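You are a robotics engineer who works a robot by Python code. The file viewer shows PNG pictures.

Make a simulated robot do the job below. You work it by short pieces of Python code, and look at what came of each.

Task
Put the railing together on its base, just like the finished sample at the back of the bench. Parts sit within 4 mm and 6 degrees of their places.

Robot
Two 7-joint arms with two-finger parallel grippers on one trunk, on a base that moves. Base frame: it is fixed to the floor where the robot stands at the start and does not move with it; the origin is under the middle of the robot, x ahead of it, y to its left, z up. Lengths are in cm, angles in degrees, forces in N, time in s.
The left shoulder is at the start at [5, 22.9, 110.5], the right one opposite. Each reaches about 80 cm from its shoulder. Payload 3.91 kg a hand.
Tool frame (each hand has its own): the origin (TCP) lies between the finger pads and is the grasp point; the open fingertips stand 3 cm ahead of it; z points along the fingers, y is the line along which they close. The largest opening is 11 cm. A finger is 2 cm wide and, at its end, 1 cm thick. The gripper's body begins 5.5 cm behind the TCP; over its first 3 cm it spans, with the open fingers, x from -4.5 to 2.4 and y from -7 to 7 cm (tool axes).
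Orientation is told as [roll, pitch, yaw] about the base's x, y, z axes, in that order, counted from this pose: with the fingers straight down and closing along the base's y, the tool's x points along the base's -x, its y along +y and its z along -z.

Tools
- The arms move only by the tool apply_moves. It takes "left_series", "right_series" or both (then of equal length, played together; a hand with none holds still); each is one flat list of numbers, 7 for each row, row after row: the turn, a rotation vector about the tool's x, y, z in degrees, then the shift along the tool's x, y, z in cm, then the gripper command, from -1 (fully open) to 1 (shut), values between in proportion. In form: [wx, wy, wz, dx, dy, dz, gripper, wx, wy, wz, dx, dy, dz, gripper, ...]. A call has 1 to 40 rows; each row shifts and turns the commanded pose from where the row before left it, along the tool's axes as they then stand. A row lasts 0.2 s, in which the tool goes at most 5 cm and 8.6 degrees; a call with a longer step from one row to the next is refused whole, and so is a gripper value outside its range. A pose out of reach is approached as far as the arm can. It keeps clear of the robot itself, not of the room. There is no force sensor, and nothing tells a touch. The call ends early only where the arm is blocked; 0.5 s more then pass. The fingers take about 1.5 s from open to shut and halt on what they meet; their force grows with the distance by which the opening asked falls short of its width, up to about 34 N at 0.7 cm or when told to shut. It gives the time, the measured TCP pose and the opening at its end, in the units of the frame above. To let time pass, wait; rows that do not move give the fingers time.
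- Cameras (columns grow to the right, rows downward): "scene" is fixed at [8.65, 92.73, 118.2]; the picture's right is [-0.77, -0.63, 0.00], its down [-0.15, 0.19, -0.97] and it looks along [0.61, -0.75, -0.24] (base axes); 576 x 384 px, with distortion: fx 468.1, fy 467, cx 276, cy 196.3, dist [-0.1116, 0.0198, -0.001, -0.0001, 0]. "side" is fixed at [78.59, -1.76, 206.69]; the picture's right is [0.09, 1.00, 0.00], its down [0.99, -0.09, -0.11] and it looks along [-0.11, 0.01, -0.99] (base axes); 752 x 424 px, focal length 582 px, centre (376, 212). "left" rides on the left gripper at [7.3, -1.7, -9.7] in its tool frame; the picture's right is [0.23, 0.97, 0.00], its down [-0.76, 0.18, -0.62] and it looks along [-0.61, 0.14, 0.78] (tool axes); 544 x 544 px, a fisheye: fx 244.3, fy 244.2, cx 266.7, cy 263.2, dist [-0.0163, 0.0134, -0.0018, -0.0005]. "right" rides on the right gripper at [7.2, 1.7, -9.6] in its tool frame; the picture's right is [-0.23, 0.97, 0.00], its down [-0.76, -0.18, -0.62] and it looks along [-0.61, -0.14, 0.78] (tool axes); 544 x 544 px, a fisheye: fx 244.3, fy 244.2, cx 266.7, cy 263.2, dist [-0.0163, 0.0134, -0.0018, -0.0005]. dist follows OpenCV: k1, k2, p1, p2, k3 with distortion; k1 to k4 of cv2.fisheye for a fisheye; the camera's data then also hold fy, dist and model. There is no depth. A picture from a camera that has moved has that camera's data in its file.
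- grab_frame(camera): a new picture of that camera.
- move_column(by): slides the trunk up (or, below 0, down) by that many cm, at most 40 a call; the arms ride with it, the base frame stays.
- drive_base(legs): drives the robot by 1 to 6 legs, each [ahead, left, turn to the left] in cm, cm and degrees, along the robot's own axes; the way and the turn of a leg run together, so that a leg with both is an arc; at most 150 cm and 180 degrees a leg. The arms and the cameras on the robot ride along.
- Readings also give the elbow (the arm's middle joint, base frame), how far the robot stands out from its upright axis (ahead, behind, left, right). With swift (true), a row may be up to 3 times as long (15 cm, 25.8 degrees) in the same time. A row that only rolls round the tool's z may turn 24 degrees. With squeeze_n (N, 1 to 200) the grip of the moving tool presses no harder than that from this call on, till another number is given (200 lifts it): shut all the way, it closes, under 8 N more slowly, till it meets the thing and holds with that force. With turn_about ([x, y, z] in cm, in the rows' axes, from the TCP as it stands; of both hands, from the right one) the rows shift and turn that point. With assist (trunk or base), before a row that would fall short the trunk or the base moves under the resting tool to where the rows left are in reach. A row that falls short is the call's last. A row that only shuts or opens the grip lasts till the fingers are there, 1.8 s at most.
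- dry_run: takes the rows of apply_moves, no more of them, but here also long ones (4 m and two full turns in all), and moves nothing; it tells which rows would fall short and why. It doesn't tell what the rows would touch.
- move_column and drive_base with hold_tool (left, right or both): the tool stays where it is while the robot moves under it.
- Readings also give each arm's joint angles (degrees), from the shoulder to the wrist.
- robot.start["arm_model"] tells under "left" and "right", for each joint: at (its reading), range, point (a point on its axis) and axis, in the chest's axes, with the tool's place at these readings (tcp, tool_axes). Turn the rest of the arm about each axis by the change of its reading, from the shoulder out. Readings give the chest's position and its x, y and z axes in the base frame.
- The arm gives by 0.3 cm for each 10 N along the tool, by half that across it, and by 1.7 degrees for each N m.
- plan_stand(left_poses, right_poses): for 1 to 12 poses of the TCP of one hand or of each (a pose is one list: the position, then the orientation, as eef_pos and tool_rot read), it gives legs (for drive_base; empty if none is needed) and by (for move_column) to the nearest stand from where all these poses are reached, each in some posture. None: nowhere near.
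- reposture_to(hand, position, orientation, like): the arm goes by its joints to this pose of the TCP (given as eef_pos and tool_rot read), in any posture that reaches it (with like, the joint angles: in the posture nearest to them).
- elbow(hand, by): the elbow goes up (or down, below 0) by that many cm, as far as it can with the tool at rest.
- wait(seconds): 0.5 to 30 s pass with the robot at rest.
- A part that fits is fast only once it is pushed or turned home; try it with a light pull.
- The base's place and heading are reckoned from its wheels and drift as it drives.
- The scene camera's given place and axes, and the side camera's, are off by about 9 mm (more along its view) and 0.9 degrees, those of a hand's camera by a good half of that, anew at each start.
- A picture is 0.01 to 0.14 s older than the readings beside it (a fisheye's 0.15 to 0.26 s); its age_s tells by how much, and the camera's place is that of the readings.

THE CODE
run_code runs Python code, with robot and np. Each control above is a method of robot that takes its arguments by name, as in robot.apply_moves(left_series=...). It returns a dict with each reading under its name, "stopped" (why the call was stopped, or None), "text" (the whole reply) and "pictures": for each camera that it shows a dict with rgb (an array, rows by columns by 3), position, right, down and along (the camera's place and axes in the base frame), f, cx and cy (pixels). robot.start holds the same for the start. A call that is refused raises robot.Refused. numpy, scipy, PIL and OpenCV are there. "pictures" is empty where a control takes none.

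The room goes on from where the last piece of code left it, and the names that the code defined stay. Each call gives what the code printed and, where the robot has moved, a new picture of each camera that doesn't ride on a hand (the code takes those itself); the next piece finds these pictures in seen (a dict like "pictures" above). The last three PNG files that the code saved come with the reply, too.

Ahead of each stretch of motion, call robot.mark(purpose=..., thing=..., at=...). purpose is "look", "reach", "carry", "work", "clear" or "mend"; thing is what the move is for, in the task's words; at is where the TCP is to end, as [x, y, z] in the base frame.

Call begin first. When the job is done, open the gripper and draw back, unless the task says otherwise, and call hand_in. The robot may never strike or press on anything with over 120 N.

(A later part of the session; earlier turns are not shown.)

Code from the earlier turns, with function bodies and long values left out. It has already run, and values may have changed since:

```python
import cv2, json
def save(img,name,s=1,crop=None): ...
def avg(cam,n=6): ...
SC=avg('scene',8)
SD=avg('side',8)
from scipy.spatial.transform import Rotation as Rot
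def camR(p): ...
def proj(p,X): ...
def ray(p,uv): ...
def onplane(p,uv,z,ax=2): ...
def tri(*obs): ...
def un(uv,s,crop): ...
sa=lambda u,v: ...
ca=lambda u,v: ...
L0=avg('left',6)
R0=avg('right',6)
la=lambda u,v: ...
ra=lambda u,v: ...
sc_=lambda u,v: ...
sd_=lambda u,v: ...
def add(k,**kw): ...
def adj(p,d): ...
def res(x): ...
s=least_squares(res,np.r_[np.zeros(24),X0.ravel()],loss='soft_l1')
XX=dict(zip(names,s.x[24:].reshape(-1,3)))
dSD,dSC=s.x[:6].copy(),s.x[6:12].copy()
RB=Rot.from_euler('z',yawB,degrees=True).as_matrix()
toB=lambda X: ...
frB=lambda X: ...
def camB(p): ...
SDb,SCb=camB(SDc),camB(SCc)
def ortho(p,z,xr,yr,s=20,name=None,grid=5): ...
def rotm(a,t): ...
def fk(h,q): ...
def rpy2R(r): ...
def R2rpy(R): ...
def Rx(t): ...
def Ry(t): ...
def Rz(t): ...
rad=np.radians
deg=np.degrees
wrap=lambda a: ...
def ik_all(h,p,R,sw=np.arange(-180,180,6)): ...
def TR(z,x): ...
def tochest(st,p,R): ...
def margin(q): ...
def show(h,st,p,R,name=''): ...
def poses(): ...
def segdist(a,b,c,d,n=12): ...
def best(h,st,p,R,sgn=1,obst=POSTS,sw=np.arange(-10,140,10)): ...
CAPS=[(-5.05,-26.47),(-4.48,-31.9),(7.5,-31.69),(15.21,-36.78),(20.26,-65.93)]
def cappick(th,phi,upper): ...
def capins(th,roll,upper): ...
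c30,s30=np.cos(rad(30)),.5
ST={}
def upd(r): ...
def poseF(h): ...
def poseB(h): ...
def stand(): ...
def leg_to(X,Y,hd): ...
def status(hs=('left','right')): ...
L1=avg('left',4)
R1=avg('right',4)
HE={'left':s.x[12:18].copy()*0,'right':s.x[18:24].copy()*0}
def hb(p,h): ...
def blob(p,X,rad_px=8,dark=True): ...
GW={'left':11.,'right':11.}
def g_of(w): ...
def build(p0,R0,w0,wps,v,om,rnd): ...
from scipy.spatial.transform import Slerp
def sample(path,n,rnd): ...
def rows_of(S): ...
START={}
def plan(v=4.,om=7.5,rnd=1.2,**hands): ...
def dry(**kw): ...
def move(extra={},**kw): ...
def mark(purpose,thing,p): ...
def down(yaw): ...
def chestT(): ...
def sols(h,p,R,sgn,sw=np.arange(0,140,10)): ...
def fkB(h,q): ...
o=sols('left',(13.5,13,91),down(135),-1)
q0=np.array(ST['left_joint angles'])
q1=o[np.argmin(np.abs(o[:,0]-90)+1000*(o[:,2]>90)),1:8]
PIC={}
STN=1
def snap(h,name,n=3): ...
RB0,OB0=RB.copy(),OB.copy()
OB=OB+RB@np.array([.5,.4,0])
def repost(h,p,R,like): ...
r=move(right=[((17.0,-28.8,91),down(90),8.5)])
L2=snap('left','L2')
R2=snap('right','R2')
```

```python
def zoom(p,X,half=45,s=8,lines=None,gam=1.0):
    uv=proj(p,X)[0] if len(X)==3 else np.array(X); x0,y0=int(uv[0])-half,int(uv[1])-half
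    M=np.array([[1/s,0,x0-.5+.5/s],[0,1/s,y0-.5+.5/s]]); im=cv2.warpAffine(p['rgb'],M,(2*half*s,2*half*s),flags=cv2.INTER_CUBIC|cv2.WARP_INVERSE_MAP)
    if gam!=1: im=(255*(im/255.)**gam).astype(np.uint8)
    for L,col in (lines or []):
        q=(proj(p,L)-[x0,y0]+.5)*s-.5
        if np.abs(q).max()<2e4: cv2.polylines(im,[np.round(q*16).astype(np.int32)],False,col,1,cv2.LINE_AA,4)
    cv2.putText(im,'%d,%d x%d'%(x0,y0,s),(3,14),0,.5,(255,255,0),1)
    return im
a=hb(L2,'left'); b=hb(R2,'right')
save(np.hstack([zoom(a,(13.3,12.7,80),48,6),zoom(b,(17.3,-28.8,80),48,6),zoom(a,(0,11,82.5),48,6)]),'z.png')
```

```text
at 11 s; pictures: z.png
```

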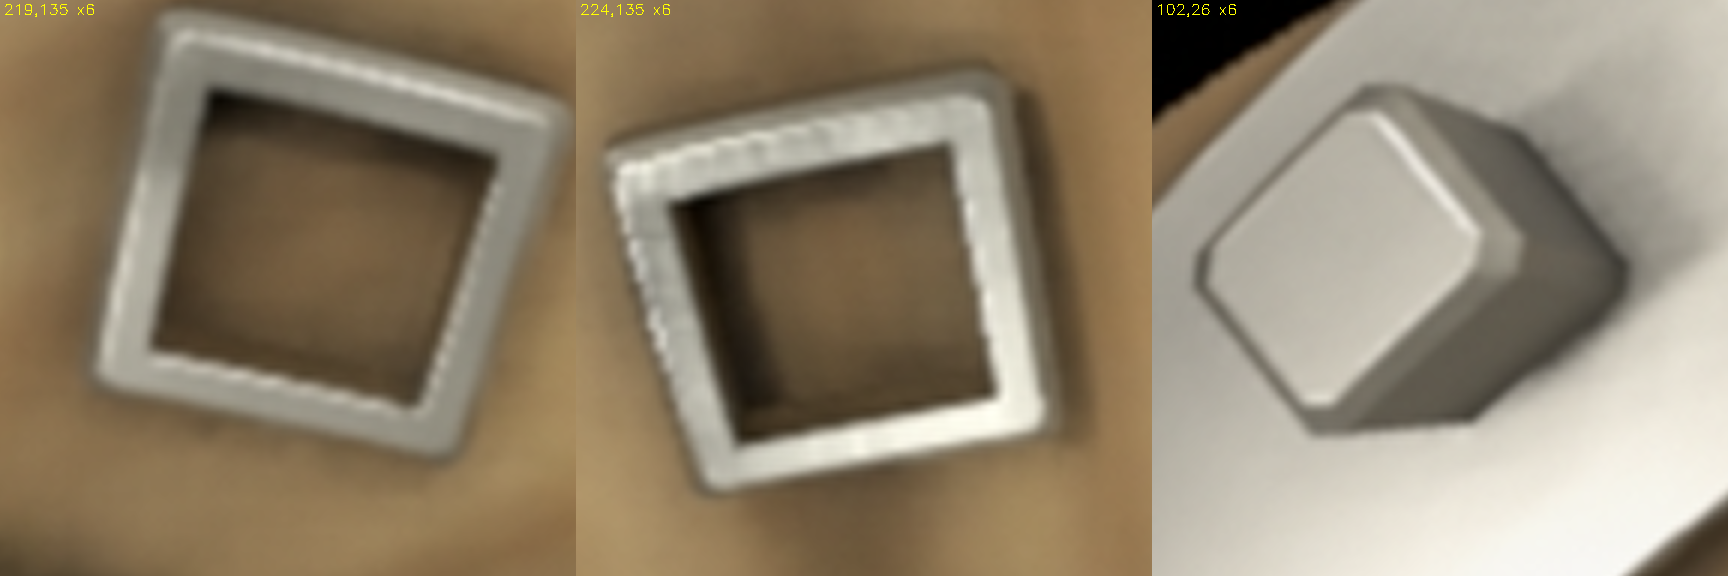

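```python
src=r'''
from scipy.ndimage import map_coordinates, gaussian_filter
PV={}; PS={}; P0V={}
def par(k,v,s): PV[k]=float(v); P0V[k]=float(v); PS[k]=s
def vec(P,k,n): return np.array([P['%s%d'%(k,i)] for i in range(n)])
def parv(k,v,s):
    for i,x in enumerate(v): par('%s%d'%(k,i),x,s[i] if np.ndim(s) else s)
def poly(C,n=8,m=.14,closed=True):
    C=np.array(C,float); t=np.linspace(m,1-m,n)[:,None]; X=[];T=[]
    for a,b in zip(C,np.roll(C,-1,0)) if closed else zip(C[:-1],C[1:]):
        X.append(a+(b-a)*t); T.append(np.tile((b-a)/np.linalg.norm(b-a),(n,1)))
    return np.vstack(X),np.vstack(T)
def rect(x,y,z,a,b,yaw): return np.array([[a,b,0],[-a,b,0],[-a,-b,0],[a,-b,0]])/2@Rz(rad(yaw)).T+[x,y,z]
def circ(c,ax,r,n=10):
    ax=np.array(ax,float); u=np.cross(ax,[.3,.5,.81]); u/=np.linalg.norm(u); v=np.cross(ax,u); t=np.arange(n)[:,None]*2*np.pi/n
    return c+r*(np.cos(t)*u+np.sin(t)*v),-np.sin(t)*u+np.cos(t)*v
def cylsil(a,b,r,eye,n=4,m=.2):
    a=np.array(a,float);b=np.array(b,float); ax=(b-a)/np.linalg.norm(b-a); e=eye-a; e=e-ax*(e@ax); d=np.linalg.norm(e); e=e/d; s=np.cross(ax,e)
    ca=min(r/d,1); sa=np.sqrt(1-ca*ca); t=np.linspace(m,1-m,n)[:,None]
    return np.vstack([a+(b-a)*t+r*(ca*e+k*sa*s) for k in (1,-1)]),np.tile(ax,(2*n,1))
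def cat(*L): return np.vstack([l[0] for l in L]),np.vstack([l[1] for l in L])
FEAT={}; OCC={}; MEAS={}
def mountT(h):
    p=PIC['L1' if h=='left' else 'R1']
    return MOUNT[h]
def setcam(p,pos,R):
    q={k:v for k,v in p.items() if k!='ST'}; q['position']=pos; q['right'],q['down'],q['along']=R.T; q['R']=R; return q
def camR(p):
    if 'R' in p and np.allclose(p['R'][:,0],p['right']): return p['R']
    u,s,vt=np.linalg.svd(np.array([p['right'],p['down'],p['along']]).T); return u@vt
def rv(v):
    t=np.linalg.norm(v); return np.eye(3) if t<1e-12 else rotm(v/t,rad(t))
def stnT(P,n):
    s=vec(P,'stn%d_'%n,3); return Rz(rad(s[2])),np.array([s[0],s[1],0])
def toolP(P,name):
    p=PIC[name]; Rs,ts=stnT(P,p['stn']); t,R=p['T']; n=vec(P,name+'n',6)
    return Rs@((t-OB0)@RB0-STC[p['stn']])+STC[p['stn']]+ts+n[:3],rv(n[3:])@Rs@RB0.T@R
def camP(P,name):
    p=PIC[name]
    if 'hand' not in p:
        d=vec(P,p['cam'],6); R=RB0.T@p['R0']; return setcam(p,(p['position']-OB0)@RB0+R@d[:3],R@rv(d[3:]))
    t,R=toolP(P,name); mt,mR=MOUNT[p['hand']]; d=vec(P,p['hand']+'he',6)
    q=setcam(p,t+R@(mt+mR@d[:3]),R@mR@rv(d[3:])); q['tool']=(t,R); q['w']=p['ST'][p['hand']+'_gripper_width']; return q
def hitbox(eye,X,c,R,hs,eps=.35):
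    o=(eye-c)@R; d=(X-eye)@R; L=np.linalg.norm(d,axis=1); d=np.where(np.abs(d)<1e-9,1e-9,d)
    t1=(-np.array(hs)-o)/d; t2=(np.array(hs)-o)/d; tn=np.minimum(t1,t2).max(1); tf=np.maximum(t1,t2).min(1)
    return (tn<tf)&(tf>0)&(tn<1-eps/L)
def visible(q,X,fn,name):
    v=np.ones(len(X),bool); uv=proj(q,X); H,W=q['rgb'].shape[:2]
    v&=(uv[:,0]>6)&(uv[:,0]<W-7)&(uv[:,1]>6)&(uv[:,1]<H-7)&((X-q['position'])@q['along']>0)
    if 'tool' in q:
        t,R=q['tool']; w=q['w']; v&=np.hypot(uv[:,0]-271.5,uv[:,1]-265)<252
        bx=[((0,0,-8),(2.6,7,2.7))]
        if not fn.startswith('fing'):
            for k in (1,-1): bx+=[((0,k*(w/2+.5),1.5),(1.15,.62,1.65)),((0,k*(w/2+.8),-2.5),(1.35,.95,3.2)),((0,k*(w/2+.8),-5),(1.7,1.2,.9))]
        for c,hs in bx: v&=~hitbox(q['position'],X,t+R@c,R,hs,0)
    for k,f in OCC.items():
        if k==fn or k in PIC[name].get('gone',()): continue
        for c,R,hs in f(PV,q): v&=~hitbox(q['position'],X,np.array(c,float),R,hs)
    return v
def detect(name,feats,win=2.5,thr=7):
    q=camP(PV,name); img=PIC[name]['rgb'].astype(float); M=MEAS.setdefault(name,{})
    s=np.arange(-win-1.5,win+1.51,.25)
    for fn in feats:
        X,T=FEAT[fn](PV,q); v=visible(q,X,fn,name); M.pop(fn,None)
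        if not v.any(): continue
        uv=proj(q,X); t=proj(q,X+.01*T)-uv; t/=np.linalg.norm(t,axis=1)[:,None]; n=np.stack([-t[:,1],t[:,0]],1); out=[]
        al=np.array([0.]) if fn.startswith('hole') else np.array([-1.,0,1])
        for i in np.where(v)[0]:
            pts=uv[i]+s[:,None,None]*n[i]+al[None,:,None]*t[i]
            pr=np.stack([map_coordinates(img[...,c],[pts[...,1],pts[...,0]],order=1).mean(1) for c in range(3)],1)
            dd=pr[4:]-pr[:-4]; g=np.sqrt((dd**2).mean(1)+3*dd.var(1)); g=gaussian_filter(g,1.2); ss=s[2:-2]
            pk=[j for j in range(1,len(g)-1) if g[j]>=g[j-1] and g[j]>g[j+1] and abs(ss[j])<=win and g[j]>thr]
            if not pk: continue
            j=max(pk,key=lambda j:g[j]*np.exp(-.5*(ss[j]/win)**2)); o=ss[j]+.25*.5*(g[j-1]-g[j+1])/(g[j-1]-2*g[j]+g[j+1])
            out.append(np.r_[i,uv[i]+o*n[i],n[i]])
        if len(out)>=2: M[fn]=np.array(out)
def resid1(P,name):
    q=camP(P,name); Xs=[];Ms=[]
    for fn,m in MEAS.get(name,{}).items():
        Xs.append(FEAT[fn](P,q)[0][m[:,0].astype(int)]); Ms.append(m)
    if not Xs: return np.zeros(0)
    m=np.vstack(Ms); return ((proj(q,np.vstack(Xs))-m[:,1:3])*m[:,3:5]).sum(1)
class Spy(dict):
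    def __init__(s,d): super().__init__(d); s.used=set()
    def __getitem__(s,k): s.used.add(k); return super().__getitem__(k)
COV={}
def solve(names,free=None,it=4,sg=.6):
    dep={}
    for n in names: sp=Spy(PV); resid1(sp,n); dep[n]=sp.used
    ks=sorted(k for k in set().union(*dep.values()) if PS[k]>0 and (free is None or any(k.startswith(f) for f in free))); ix={k:i for i,k in enumerate(ks)}
    for _ in range(it):
        H=np.diag([1/PS[k]**2 for k in ks]); g=np.array([(PV[k]-P0V[k])/PS[k]**2 for k in ks])
        for n in names:
            r=resid1(PV,n)
            if not len(r): continue
            kk=[k for k in dep[n] if k in ix]; J=np.zeros((len(r),len(kk)))
            for j,k in enumerate(kk):
                PV[k]+=1e-3; J[:,j]=(resid1(PV,n)-r)/1e-3; PV[k]-=1e-3
            w=1/(1+(r/max(.5,1.5*np.median(np.abs(r))))**2)/sg**2; ii=[ix[k] for k in kk]
            H[np.ix_(ii,ii)]+=J.T@(J*w[:,None]); g[ii]+=J.T@(w*r)
        d=-np.linalg.solve(H,g)
        for k in ks: PV[k]+=d[ix[k]]
    COV.update(zip(ks,np.sqrt(np.diag(np.linalg.inv(H)))))
    return {n:(len(r),round(float(np.median(np.abs(r))*1.48),2)) for n in names for r in [resid1(PV,n)] if len(r)}
def addpic(name,sp=.05,sr=.06):
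    p=PIC[name]
    if 'hand' in p:
        mt,mR=MOUNT[p['hand']]; R=camR(p)@mR.T; p['T']=(p['position']-R@mt,R); parv(name+'n',np.zeros(6),[sp]*3+[sr]*3)
    else: p['R0']=camR(p)
def over(name,X=None,half=60,s=5,feats=None,gam=1.):
    q=camP(PV,name); uv=np.array([272,200]) if X is None else (proj(q,X)[0] if len(X)==3 else np.array(X)); im=zoom(q,uv,half,s,gam=gam); o=np.array([int(uv[0])-half,int(uv[1])-half])
    f=lambda u:tuple(np.round(((u-o+.5)*s-.5)*16).astype(int).tolist())
    for fn in (feats if feats is not None else MEAS.get(name,{})):
        Xf,T=FEAT[fn](PV,q); v=visible(q,Xf,fn,name); a=proj(q,Xf); t=proj(q,Xf+.01*T)-a; t/=np.linalg.norm(t,axis=1)[:,None]
        for i in np.where(v)[0]: cv2.line(im,f(a[i]-t[i]),f(a[i]+t[i]),(255,0,0),1,cv2.LINE_AA,4)
        for m in MEAS.get(name,{}).get(fn,[]): cv2.circle(im,f(m[1:3]),20,(0,255,0),-1,cv2.LINE_AA,4)
    return im
def pv(*pre):
    for p_ in pre:
        ks=[k for k in PV if k.startswith(p_)]; print(p_,' '.join('%s=%.2f(%.2f)'%(k[len(p_):],PV[k],COV.get(k,0)) for k in ks))
'''
open('ba.py','w').write(src); exec(src)
MOUNT={}
for h,n_ in (('left','L0'),('right','R0')):
    R=rpy2R(robot.start[h+'_tool_rot']*0+[0,0,0]); MOUNT[h]=None
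def nomR(sg):
    al=np.array([-.607,-.1416*sg,.782]); al/=np.linalg.norm(al); ri=np.array([-.2272*sg,.9738,0]); ri-=al*(ri@al); ri/=np.linalg.norm(ri); return np.array([ri,np.cross(al,ri),al]).T
MOUNT={'left':(np.array([7.3,-1.7,-9.7]),nomR(-1)),'right':(np.array([7.2,1.7,-9.6]),nomR(1))}
STC={0:np.array([-59.6,-51.7,0]),1:np.array([0,-10.,0])}
parv('stn0_',[0,0,0],[1,1,.5]); parv('stn1_',[-.5,-.4,0],[1,1,1])
for h in MOUNT: parv(h+'he',np.zeros(6),[.3,.3,.45,.35,.35,.35])
parv('camSD',dSD,[.6,.6,.9,.6,.6,.6]); parv('camSC',dSC,[.6,.6,.9,.6,.6,.6])
PIC['SD']=dict(SD,cam='camSD'); PIC['SC']=dict(SC,cam='camSC')
for n_ in PIC: addpic(n_)
for n_ in ('L0','L1','L2','R0','R1','R2'):
    p=PIC[n_]; h=p['hand']; t,R=p['T']; print(n_,t-p['ST'][h+'_eef_pos'],deg(Rot.from_matrix(R@rpy2R(p['ST'][h+'_tool_rot']).T).as_rotvec()))
par('zb',79.15,1); par('bL',32,.3); par('bW',10,.3); par('bH',1.2,.3); parv('bpos',[0,0,0],0)
FEAT['base']=lambda P,q:poly(rect(P['bpos0'],P['bpos1'],P['zb']+P['bH'],P['bW'],P['bL'],P['bpos2']),14,.05)
par('sgW',2.9,.3); par('sgH',5.2,.5); par('sgY',11,.2)
def onbase(P,x,y,z): return Rz(rad(P['bpos2']))@[x,y,0]+[P['bpos0'],P['bpos1'],P['zb']+z]
for k,n_ in ((1,'spigL'),(-1,'spigR')):
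    FEAT[n_]=lambda P,q,k=k:poly(rect(*onbase(P,0,k*P['sgY'],P['sgH']),P['sgW'],P['sgW'],P['bpos2']),4,.25)
    OCC[n_]=lambda P,q,k=k:[(onbase(P,0,k*11,3.1),np.eye(3),(1.85,1.85,2.1))]
def sqinit(n_,px,z):
    C=onplane(SDb,[sa(*u) for u in px],z); e=C[1]-C[0]+C[2]-C[3]; parv(n_,[*C.mean(0)[:2],(deg(np.arctan2(e[1],e[0]))+45)%90-45],[1,1,5])
par('plW',4,.2); par('plH',2.7,.5); par('coW',4.2,.3); par('coH',1.2,.4); par('tuH',4,.05)
sqinit('plug1',[(910,244),(967,293),(920,348),(864,298)],81.8); sqinit('plug2',[(1406,582),(1436,647),(1370,678),(1339,612)],81.8)
sqinit('col1',[(729,526),(801,535),(793,603),(722,595)],80.4); sqinit('col2',[(1552,530),(1598,590),(1543,636),(1496,576)],80.4)
sqinit('sad1',[(482,464),(553,477),(540,553),(467,539)],81.8); sqinit('sad2',[(232,449),(304,453),(298,529),(223,523)],81.8)
par('saH',2.7,.5)
for n_,W_,H_ in (('plug1','plW','plH'),('plug2','plW','plH'),('col1','coW','coH'),('col2','coW','coH'),('sad1','plW','saH'),('sad2','plW','saH')):
    FEAT[n_]=lambda P,q,n_=n_,W_=W_,H_=H_:poly(rect(P[n_+'0'],P[n_+'1'],P['zb']+P[H_],P[W_],P[W_],P[n_+'2']),6,.15)
    if n_[0]!='c': OCC[n_]=lambda P,q,n_=n_:[((P[n_+'0'],P[n_+'1'],P['zb']+1.35),Rz(rad(P[n_+'2'])),(2.1,2.1,1.45))]
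for n_,px in (('mit1',[(1433,463),(925,407),(987,484),(1360,524)]),('mit2',[(933,516),(996,597),(980,775),(905,838)])):
    parv(n_,onplane(SDb,[sa(*u) for u in px],83.15)[:,:2].ravel(),1)
    FEAT[n_]=lambda P,q,n_=n_:poly(np.c_[vec(P,n_,8).reshape(4,2),np.full(4,P['zb']+P['mitH'])],8,.12)
par('mitH',4,.3)
OCC['mit1']=lambda P,q:[((9.7,-7.4,81.15),np.eye(3),(2.1,13,2.05))]; OCC['mit2']=lambda P,q:[((22.2,-18.2,81.15),np.eye(3),(8,2.1,2.05))]
par('hoR',.65,.1); parv('postA',[-3.87,-84.18,.55],[1,1,2]); parv('postB',[24.6,1.56,.6],[1,1,2]); parv('rail',[31.43,1.65,.6],[1,1,2])
for n_,ys,L_ in (('postA',[-8,-4,0,4,8],28),('postB',[-8,-4,0,4,8],28),('rail',[-11,11],32)):
    FEAT['hole'+n_]=lambda P,q,n_=n_,ys=ys:cat(*[circ(Rz(rad(P[n_+'2']))@[0,y,0]+[P[n_+'0'],P[n_+'1'],P['zb']+P['tuH']],(0,0,1),P['hoR'],8) for y in ys])
    OCC['hole'+n_]=lambda P,q,n_=n_,L_=L_:[((P[n_+'0'],P[n_+'1'],81.15),Rz(rad(P[n_+'2'])),(2.1,L_/2,2.05))]
parv('bench',[-8.2,35.1,21.9,.6],[1,1,1,1])
FEAT['bench']=lambda P,q:poly(np.array([[P['bench0'],-100,0],[P['bench0'],P['bench2'],0],[P['bench1'],P['bench2'],0]])@Rz(rad(P['bench3'])).T+[0,0,P['zb']],20,.03,False)
par('caR',.9,.1); par('caH',2.1,.3)
for i,c in enumerate(CAPS):
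    n_='cap%d_'%(i+1); parv(n_,c,1)
    FEAT[n_]=lambda P,q,n_=n_:cylsil((*vec(P,n_,2),P['zb']),(*vec(P,n_,2),P['zb']+1.8),P['caR'],q['position'],3,.2)
ALL=[f for f in FEAT]
names_=['SD','SC','L1','R1','L2','R2','L0','R0']
for win in (4,3,2,1.5):
    for n_ in names_: detect(n_,[f for f in ALL if not(n_ in('L0','R0','SC') and f in('bench','spigL','spigR'))],win)
    print(solve(names_,it=2))
pv('stn0_','stn1_','lefthe','righthe','camSD','camSC','zb','bL','bW','bH','sg','pl','co','sa','mitH','hoR','post','rail','ca','bench')
save(np.hstack([over('L2',(200,170),160,3),over('R2',(272,170),160,3)]),'z.png')
```

```text
L0 [0.03 0.01 0.2 ] [ 0.02 -0.   -0.02]
L1 [ 0.03  0.05 -0.11] [-0.04 -0.01 -0.07]
L2 [-0.05 -0.12  0.12] [0.05 0.07 0.02]
R0 [0.   0.02 0.16] [0.03 0.03 0.07]
R1 [-0.03  0.1   0.06] [0.02 0.18 0.14]
R2 [0.06 0.15 0.18] [-0.03  0.14  0.09]
{'SD': (462, 0.32), 'SC': (378, 0.63), 'L1': (341, 0.33), 'R1': (388, 0.57), 'L2': (142, 0.74), 'R2': (112, 0.54), 'L0': (66, 0.23), 'R0': (77, 0.36)}
{'SD': (462, 0.24), 'SC': (378, 0.55), 'L1': (337, 0.26), 'R1': (399, 0.29), 'L2': (136, 0.44), 'R2': (112, 0.39), 'L0': (55, 0.19), 'R0': (78, 0.16)}
{'SD': (462, 0.22), 'SC': (377, 0.47), 'L1': (336, 0.24), 'R1': (394, 0.22), 'L2': (125, 0.29), 'R2': (105, 0.24), 'L0': (53, 0.2), 'R0': (74, 0.16)}
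{'SD': (462, 0.22), 'SC': (371, 0.43), 'L1': (336, 0.22), 'R1': (393, 0.22), 'L2': (128, 0.21), 'R2': (124, 0.22), 'L0': (54, 0.26), 'R0': (72, 0.16)}
stn0_ 0=0.31(0.10) 1=-0.08(0.17) 2=0.02(0.16)
stn1_ 0=-0.37(0.07) 1=-0.58(0.07) 2=-0.03(0.15)
lefthe 0=0.35(0.10) 1=0.06(0.16) 2=0.36(0.20) 3=0.00(0.10) 4=-0.17(0.11) 5=0.09(0.11)
righthe 0=0.24(0.07) 1=0.04(0.15) 2=-0.45(0.19) 3=0.30(0.10) 4=0.16(0.10) 5=-0.64(0.11)
camSD 0=0.10(0.21) 1=0.16(0.33) 2=0.83(0.27) 3=-0.03(0.15) 4=0.51(0.09) 5=-0.16(0.06)
camSC 0=-0.53(0.15) 1=0.51(0.25) 2=0.83(0.15) 3=-0.32(0.08) 4=0.54(0.09) 5=0.11(0.04)
zb =79.25(0.24)
bL =31.86(0.05)
bW =9.88(0.03)
bH =1.36(0.05)
sg W=2.81(0.02) H=5.05(0.06) Y=10.93(0.02)
pl W=3.96(0.01) H=2.53(0.04) ug10=2.21(0.03) ug11=-22.09(0.03) ug12=-32.86(0.64) ug20=16.72(0.03) ug21=4.67(0.03) ug22=27.69(0.66)
co W=4.10(0.02) H=1.28(0.04) l10=17.25(0.04) l11=-28.61(0.05) l12=0.09(0.58) l20=13.23(0.03) l21=13.45(0.03) l22=44.39(0.55)
sa d10=16.04(0.05) d11=-42.21(0.06) d12=-4.58(0.99) d20=16.61(0.07) d21=-55.29(0.08) d22=2.81(1.39) H=2.54(0.05)
mitH =3.90(0.04)
hoR =0.58(0.01)
post A0=-3.64(0.09) A1=-83.72(0.12) A2=0.61(0.22) B0=24.55(0.04) B1=1.57(0.03) B2=0.69(0.22)
rail 0=31.31(0.06) 1=1.63(0.05) 2=0.60(0.22)
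ca mSD0=0.10(0.21) mSD1=0.16(0.33) mSD2=0.83(0.27) mSD3=-0.03(0.15) mSD4=0.51(0.09) mSD5=-0.16(0.06) mSC0=-0.53(0.15) mSC1=0.51(0.25) mSC2=0.83(0.15) mSC3=-0.32(0.08) mSC4=0.54(0.09) mSC5=0.11(0.04) R=0.90(0.01) H=2.10(0.00) p1_0=-5.01(0.05) p1_1=-26.27(0.04) p2_0=-4.31(0.05) p2_1=-31.69(0.05) p3_0=7.47(0.05) p3_1=-31.49(0.05) p4_0=15.17(0.08) p4_1=-36.62(0.07) p5_0=20.30(0.10) p5_1=-65.76(0.16)
bench 0=-8.30(0.03) 1=35.10(1.00) 2=21.69(0.04) 3=0.71(0.06)
at 11 s; pictures: z.png
```

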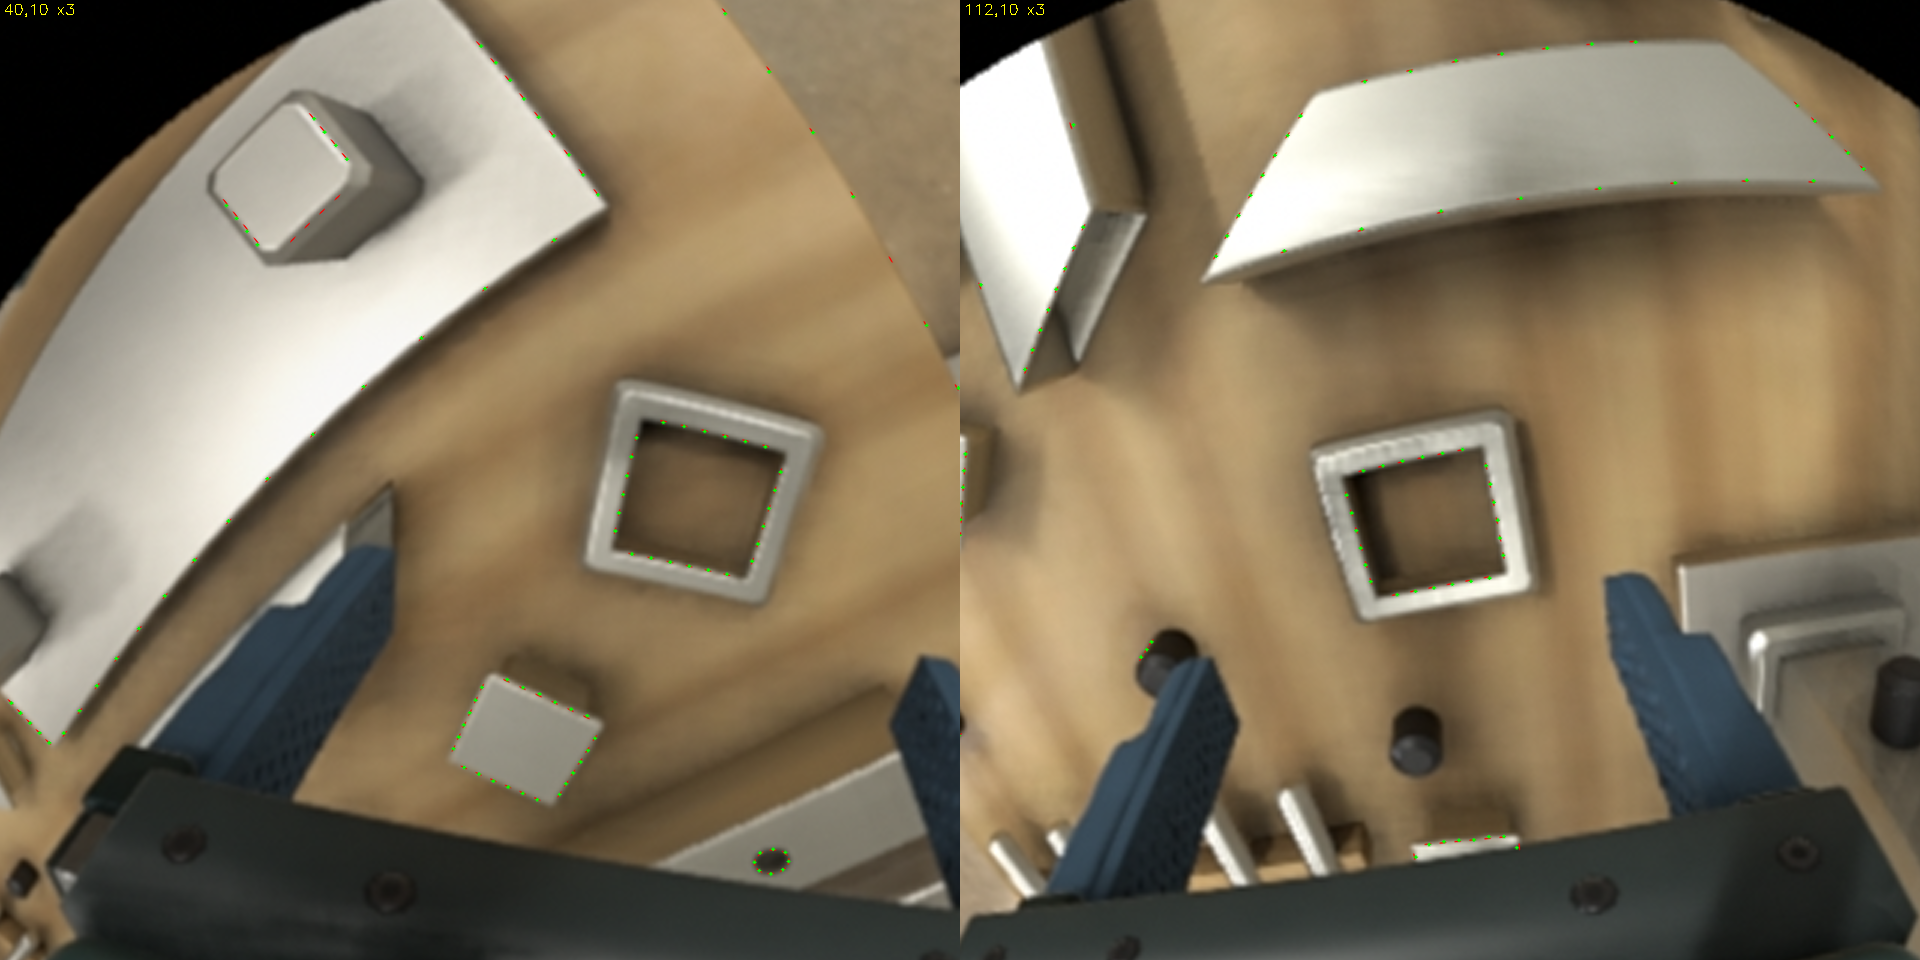

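```python
par('fgX',1.0,.06); par('fgZ',3.0,.04); par('fgY',0,.05)
def fing(P,q):
    t,R=q['tool']; L=[]
    for k in (1,-1):
        y=k*(q['w']/2+P['fgY']); a=P['fgX']; z=P['fgZ']
        L+=[poly([(a,y,z),(-a,y,z)],6,.2,False),poly([(-a,y,z),(-a,y,z-3.2)],8,.15,False),poly([(a,y+k*.1,z),(a,y+k*.6,z)],3,.1,False)]
    X,T=cat(*L); return X@R.T+t,T@R.T
FEAT['fing']=fing
P0V['sgY']=11; PS['sgY']=.02
for win in (4,2.5,1.5):
    for n_ in ('L1','L2','R1','R2','L0','R0'): detect(n_,['fing'],win)
    o=solve(names_,it=2)
print(o); pv('fg','stn1_','lefthe','righthe','zb','sg','co','L1n','L2n','R1n','R2n')
ims=[]
for n_ in ('L2','R2'):
    q=camP(PV,n_); t,R=q['tool']
    for k in (-1,1): ims.append(over(n_,t+R@[0,k*q['w']/2,2],40,6,['fing'],.6))
save(np.hstack(ims),'z.png')
```

```text
{'SD': (462, 0.22), 'SC': (371, 0.42), 'L1': (368, 0.2), 'R1': (427, 0.22), 'L2': (162, 0.13), 'R2': (158, 0.22), 'L0': (88, 0.22), 'R0': (106, 0.17)}
fg X=0.95(0.01) Z=3.02(0.04) Y=-0.03(0.02)
stn1_ 0=-0.43(0.04) 1=-0.70(0.03) 2=0.12(0.07)
lefthe 0=0.56(0.02) 1=0.43(0.03) 2=0.07(0.07) 3=-0.02(0.08) 4=-0.31(0.06) 5=0.14(0.05)
righthe 0=0.32(0.02) 1=0.28(0.03) 2=-0.97(0.08) 3=0.20(0.08) 4=0.07(0.06) 5=-0.55(0.05)
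zb =79.75(0.09)
sg W=2.78(0.02) H=5.12(0.06) Y=10.99(0.01)
co W=4.11(0.02) H=1.27(0.04) l10=17.31(0.04) l11=-28.66(0.04) l12=0.09(0.58) l20=13.24(0.03) l21=13.48(0.02) l22=44.43(0.56)
L1n 0=0.00(0.04) 1=0.02(0.04) 2=0.03(0.04) 3=-0.01(0.05) 4=0.02(0.05) 5=0.03(0.04)
L2n 0=-0.05(0.04) 1=0.03(0.04) 2=0.00(0.03) 3=0.02(0.05) 4=-0.01(0.06) 5=-0.05(0.05)
R1n 0=0.04(0.04) 1=-0.01(0.04) 2=0.05(0.03) 3=-0.02(0.05) 4=-0.02(0.05) 5=0.01(0.04)
R2n 0=0.00(0.04) 1=-0.04(0.04) 2=-0.05(0.04) 3=-0.02(0.06) 4=-0.01(0.06) 5=-0.03(0.05)
at 11 s; pictures: z.png
```

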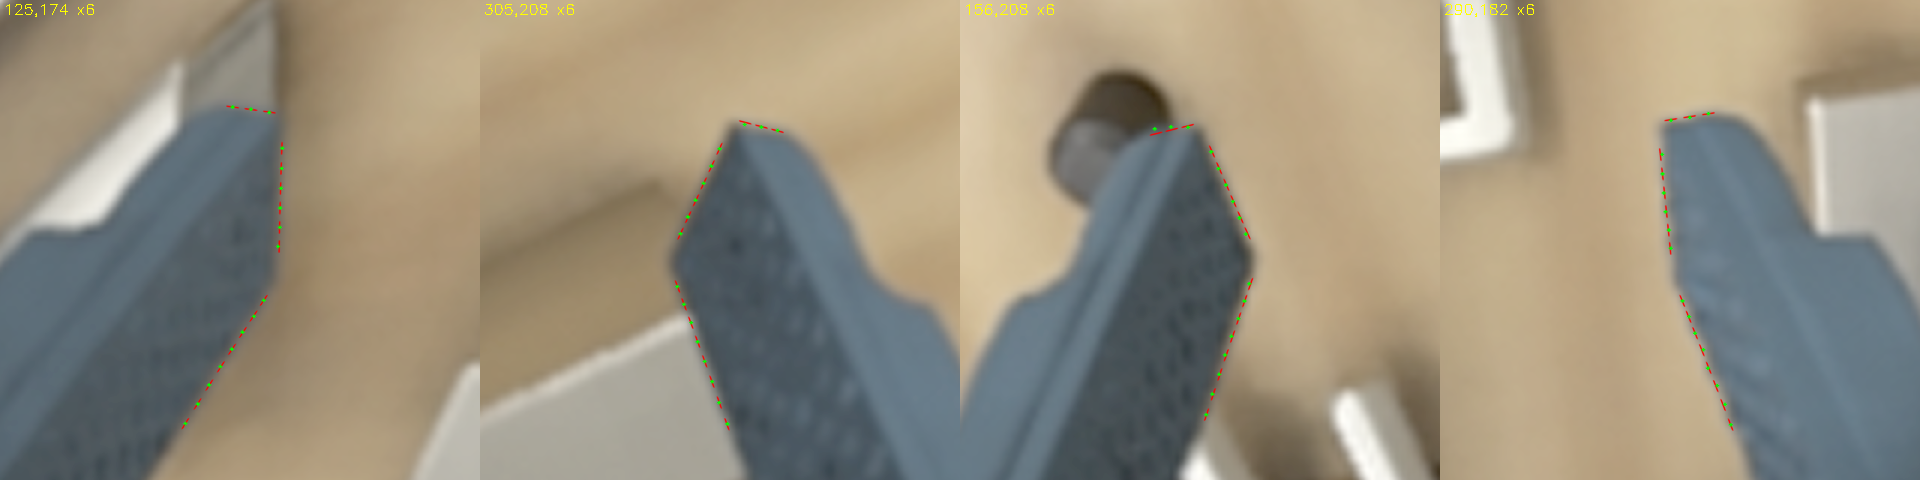

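```python
CMD={}
def reg():
    global RB,OB
    Rs,ts=stnT(PV,STN); RB=RB0@Rs.T; OB=OB0+RB0@(STC[STN]-Rs.T@(STC[STN]+ts))
def sync(name):
    CMD[PIC[name]['hand']]=toolP(PV,name)
def plan(v=4.,om=7.5,rnd=1.2,**hands):
    paths={h:build(*CMD[h],GW[h],w,v,om,rnd) for h,w in hands.items()}
    T=max(p[3][-1] for p in paths.values()); n=max(1,int(np.ceil(T+min(2.5,T)-1e-6)))
    return {h:sample(p,n,rnd) for h,p in paths.items()}
def move(extra={},**kw):
    S=plan(**kw); RW={h:rows_of(s_) for h,s_ in S.items()}; n=len(next(iter(RW.values()))); bad=False
    for i in range(0,n,40):
        r=upd(robot.apply_moves(**{h+'_series':[float(x) for r in rw[i:i+40] for x in r] for h,rw in RW.items()},**extra))
        if r.get('stopped') or 'short' in r['text']: print(r['text']); bad=True; break
    for h,s_ in S.items():
        GW[h]=s_[-1][2]; p,R=poseB(h); print(h,'rows',n,'err',p-s_[-1][0],deg(Rot.from_matrix(R@s_[-1][1].T).as_rotvec()),'w',ST[h+'_gripper_width'])
        CMD[h]=(p,R) if bad else s_[-1][:2]
    if bad: raise RuntimeError('move ended short')
    return r
def grip(extra={},**ws):
    r=upd(robot.apply_moves(**{h+'_series':[0,0,0,0,0,0,g_of(w)] for h,w in ws.items()},**extra))
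    for h,w in ws.items(): GW[h]=w; print(h,'w',ST[h+'_gripper_width'],'err',poseB(h)[0]-CMD[h][0])
    return r
reg(); sync('L2'); sync('R2'); print(CMD['left'][0],poseB('left')[0],CMD['right'][0],poseB('right')[0])
zb=PV['zb']
pl=np.array([PV['col20'],PV['col21'],zb+3.35]); pr=np.array([PV['col10'],PV['col11'],zb+3.35])
mark('reach','collars',pr)
move(v=2.5,left=[(pl+[0,0,3],down(90+PV['col22']),8),(pl,None,8,1.5)],right=[(pr+[0,0,3],down(90+PV['col12']),8),(pr,None,8,1.5)])
snap('left','L3'); snap('right','R3')
for n_ in ('L3','R3'): addpic(n_)
names_+=['L3','R3']
for win in (4,2.5,1.5):
    for n_ in ('L3','R3'): detect(n_,ALL+['fing'],win)
    o=solve(names_,it=2)
print(o); pv('fg','stn1_','lefthe','righthe','zb','co','L3n','R3n')
for n_,c in (('L3','col2'),('R3','col1')):
    t,R=toolP(PV,n_); print(n_,R.T@(np.array([PV[c+'0'],PV[c+'1'],PV['zb']])-t),deg(np.arctan2(R[1,0],R[0,0]))-90-PV[c+'2'])
save(np.hstack([over('L3',(272,170),160,3),over('R3',(272,170),160,3)]),'z.png')
```

```text
[13.27 12.36 91.05] [13.34 12.46 90.92] [ 16.94 -28.92  91.07] [ 16.91 -29.03  90.94]
left rows 7 err [0.04 0.07 0.04] [ 0.07  0.21 -0.  ] w 8.03
right rows 7 err [ 0.   -0.   -0.11] [ 0.   -0.    0.03] w 7.99
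{'SD': (462, 0.22), 'SC': (371, 0.41), 'L1': (368, 0.21), 'R1': (427, 0.23), 'L2': (162, 0.13), 'R2': (158, 0.19), 'L0': (88, 0.2), 'R0': (106, 0.19), 'L3': (56, 0.17), 'R3': (108, 0.21)}
fg X=0.95(0.01) Z=3.02(0.04) Y=-0.02(0.02)
stn1_ 0=-0.42(0.03) 1=-0.74(0.03) 2=0.10(0.07)
lefthe 0=0.55(0.02) 1=0.44(0.03) 2=0.05(0.06) 3=0.01(0.08) 4=-0.27(0.06) 5=0.16(0.04)
righthe 0=0.32(0.02) 1=0.30(0.03) 2=-1.01(0.06) 3=0.22(0.08) 4=0.06(0.06) 5=-0.57(0.05)
zb =79.69(0.08)
co W=4.12(0.01) H=1.28(0.04) l10=17.32(0.03) l11=-28.69(0.03) l12=-0.14(0.40) l20=13.27(0.02) l21=13.50(0.02) l22=44.78(0.52)
L3n 0=-0.02(0.03) 1=-0.05(0.03) 2=-0.01(0.04) 3=-0.01(0.06) 4=0.01(0.06) 5=-0.04(0.05)
R3n 0=-0.03(0.03) 1=-0.02(0.03) 2=0.12(0.03) 3=0.02(0.06) 4=0.02(0.05) 5=0.05(0.05)
L3 [-0.05 -0.09  3.35] -0.3166609793385575
R3 [ 0.1  -0.08  3.6 ] 0.03511638638757672
at 12 s; pictures: scene, side, z.png
```

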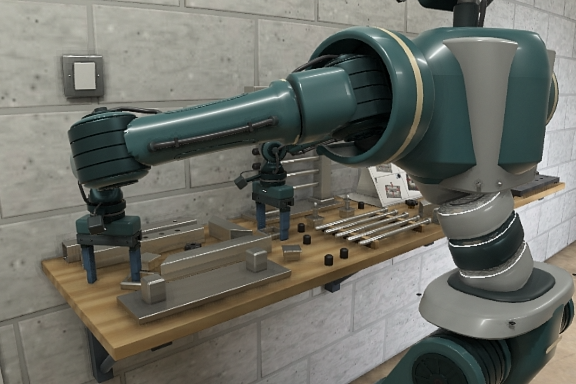

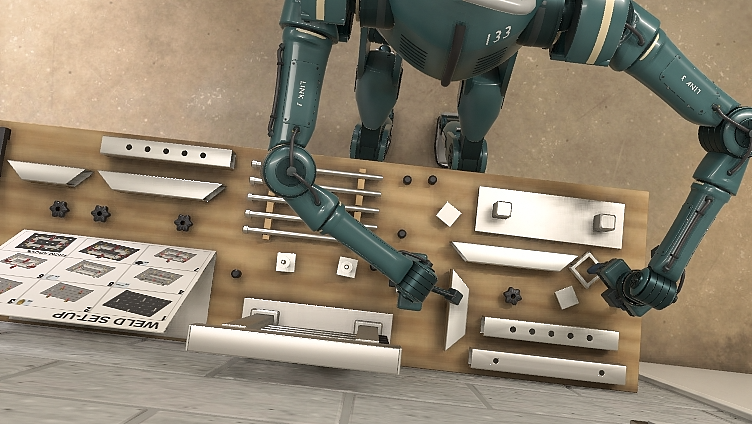

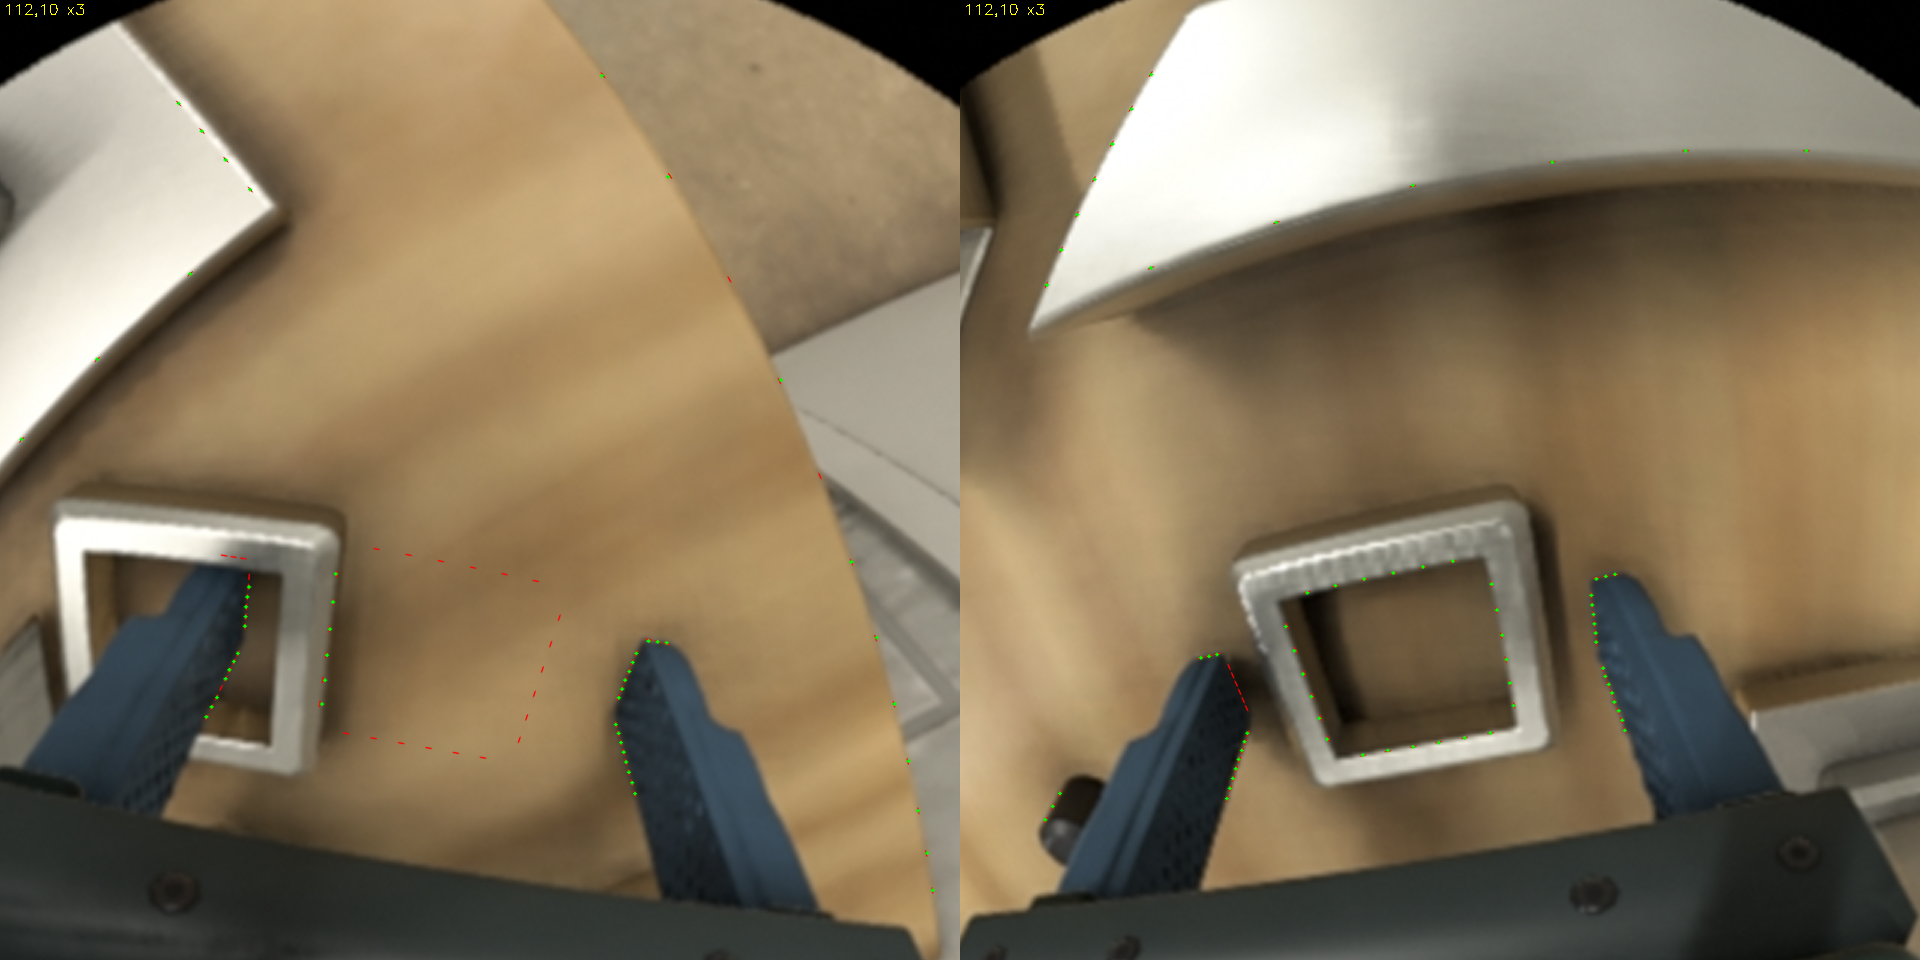

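```python
status()
sc=avg('scene',3); sd=avg('side',3); l=avg('left',3)
save(np.hstack([zoom(sc,(130,270),45,7),zoom(sd,(590,272),45,7),zoom(l,(180,220),79,4)[:630,:630]]),'z.png')
print(r['text'] if False else '')
```

```text
left [13.29 13.55 83.14] z [-0.004, 0.001, -1.0] x [-0.7, 0.714, 0.003] w 8.03 q [67, 63, -82, 83, 81, -76, -25] elb [-14.  22. 110.]
right [ 17.31 -28.66  82.99] z [0.0, 0.0, -1.0] x [-0.002, 1.0, 0.0] w 7.99 q [83, 7, -106, 67, -90, 72, -29] elb [  2. -53. 112.]
stand [-33.62 -28.     0.22 115.89] t 12.3
at 12 s; pictures: z.png
```

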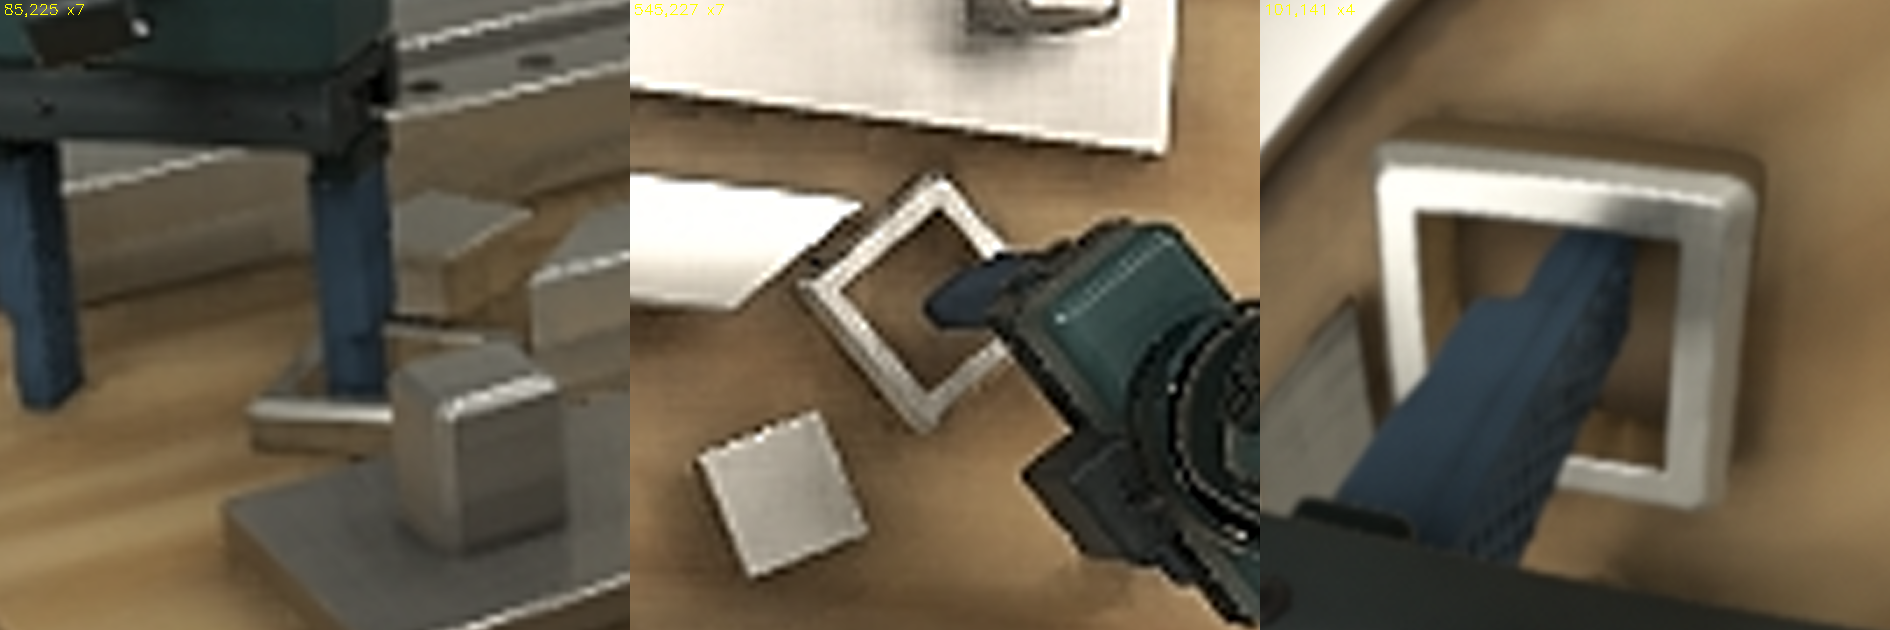

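```python
def sqfeat(n_,W_,H_): FEAT[n_]=lambda P,q:poly(rect(P[n_+'0'],P[n_+'1'],P['zb']+P[H_],P[W_],P[W_],P[n_+'2']),6,.15)
def zpx(hdr,s,u,v): return np.array([hdr[0]+(u+.5)/s-.5,hdr[1]+(v+.5)/s-.5])
q=camP(PV,'L3'); C=onplane(q,[zpx((112,10),3,*u) for u in ((84,548),(281,574),(271,745))],PV['zb']+1.28); print(C)
e=C[1]-C[0]; parv('colb',[*((C[0]+C[2])/2)[:2],deg(np.arctan2(e[1],e[0]))],[1,1,5]); sqfeat('colb','coW','coH')
MEAS['L3'].pop('col2',None); MEAS['L3'].pop('fing',None); ALL.remove('col2')
for win in (3,1.5):
    detect('L3',['colb'],win); o=solve(names_,it=2)
pv('colb','zb','lefthe','righthe')
d=cv2.absdiff(sd['rgb'],SD['rgb']); save(np.hstack([cv2.resize(d[130:410,220:660],None,fx=2,fy=2),over('L3',(190,220),70,4,['colb'])]),'z.png')
reg()
for n_,c in (('L3','colb'),('R3','col1')):
    t,R=toolP(PV,n_); print(n_,t,CMD[PIC[n_]['hand']][0],R.T@(np.array([PV[c+'0'],PV[c+'1'],PV['zb']])-t))
pl=np.array([PV['colb0'],PV['colb1'],PV['zb']+3.35]); p0=CMD['left'][0]
dry(left=[(p0+[0,0,3.5],None,None),(pl+[0,0,5],down(PV['colb2']),7.2),(pl,None,None)])
```

```text
[[ 7.39  9.37 80.97]
 [10.2  12.21 80.97]
 [13.07  9.46 80.97]]
colb 0=10.26(0.03) 1=9.35(0.04) 2=45.40(0.65)
zb =79.66(0.08)
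lefthe 0=0.55(0.02) 1=0.44(0.03) 2=0.07(0.06) 3=0.02(0.08) 4=-0.28(0.06) 5=0.16(0.05)
righthe 0=0.32(0.02) 1=0.30(0.03) 2=-0.98(0.07) 3=0.24(0.08) 4=0.06(0.06) 5=-0.57(0.05)
L3 [13.32 13.61 83.06] [13.24 13.48 83.1 ] [-0.9  -5.16  3.42]
R3 [ 17.41 -28.77  83.28] [ 17.31 -28.66  83.1 ] [ 0.08 -0.08  3.62]
dry 17 every row is in reach
at 12 s; pictures: scene, side, z.png
```

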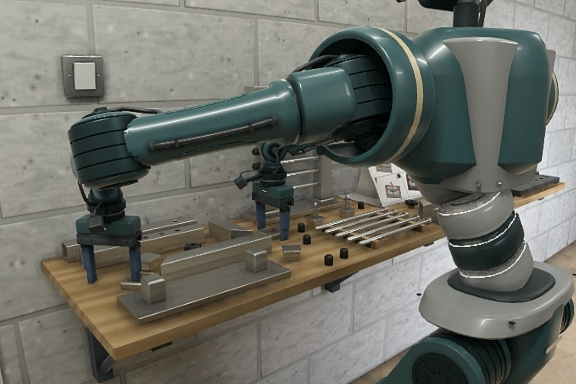

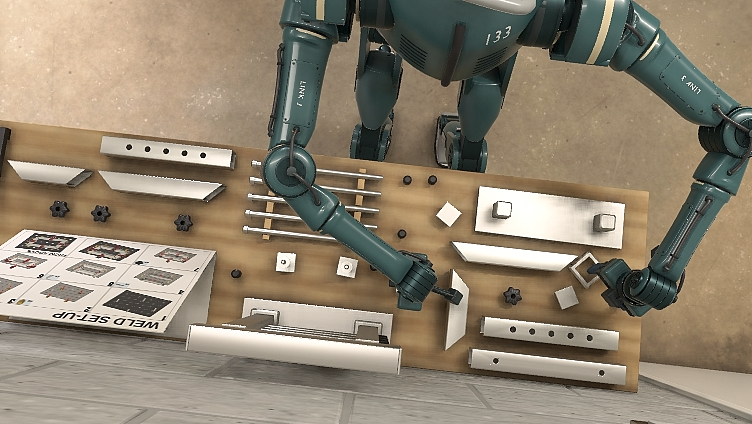

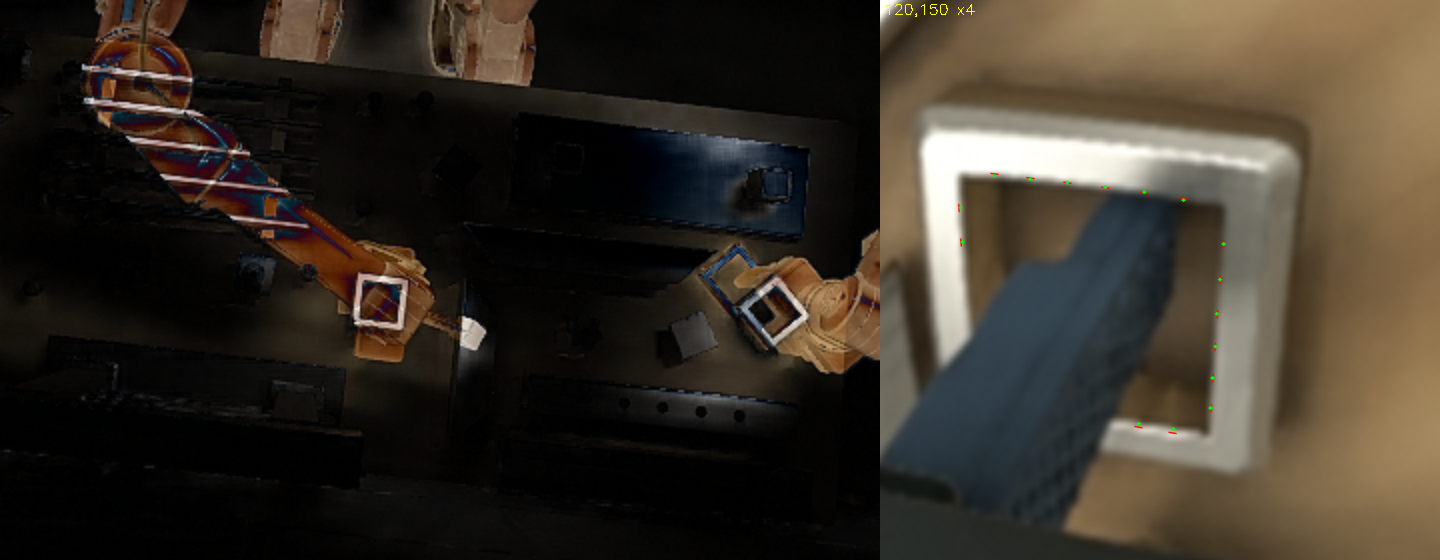

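```python
sync('L3'); sync('R3'); p0=CMD['left'][0]; zb=PV['zb']
pl=np.array([PV['colb0'],PV['colb1'],zb+3.35])
mark('mend','left collar',pl)
move(v=2.5,rnd=.8,left=[(p0+[0,0,4.5],None,None),(pl+[0,0,5],down(PV['colb2']),7.2),(pl,None,None,1.5)])
ALL.append('colb')
def look(h,n_,feats,wins=(3,1.5),full=True):
    snap(h,n_); addpic(n_); names_.append(n_)
    for win in wins:
        detect(n_,feats,win); o=solve([n_],[n_+'n']+[f for f in FREE],it=2)
    if full: o=solve(names_,it=1); reg()
    print(n_,o[n_],'n',vec(PV,n_+'n',6),{k:len(m) for k,m in MEAS[n_].items()})
FREE=['colb']
look('left','L4',ALL+['fing'])
t,R=toolP(PV,'L4'); print(R.T@(np.array([PV['colb0'],PV['colb1'],PV['zb']])-t)); pv('colb','zb','lefthe')
save(over('L4',(272,170),160,3),'z.png')
```

```text
left rows 20 err [ 0.02 -0.14 -0.08] [-0.07 -0.07 -0.09] w 7.2
L4 (97, 0.33) n [ 0.01  0.08  0.08  0.   -0.02 -0.05] {'base': 12, 'plug2': 11, 'mit2': 12, 'holepostB': 8, 'bench': 5, 'colb': 24, 'fing': 25}
[ 0.04 -0.07  3.42]
colb 0=10.27(0.02) 1=9.25(0.02) 2=45.66(0.44)
zb =79.66(0.07)
lefthe 0=0.55(0.02) 1=0.45(0.03) 2=0.02(0.05) 3=0.04(0.07) 4=-0.27(0.05) 5=0.17(0.04)
at 16 s; pictures: scene, side, z.png
```

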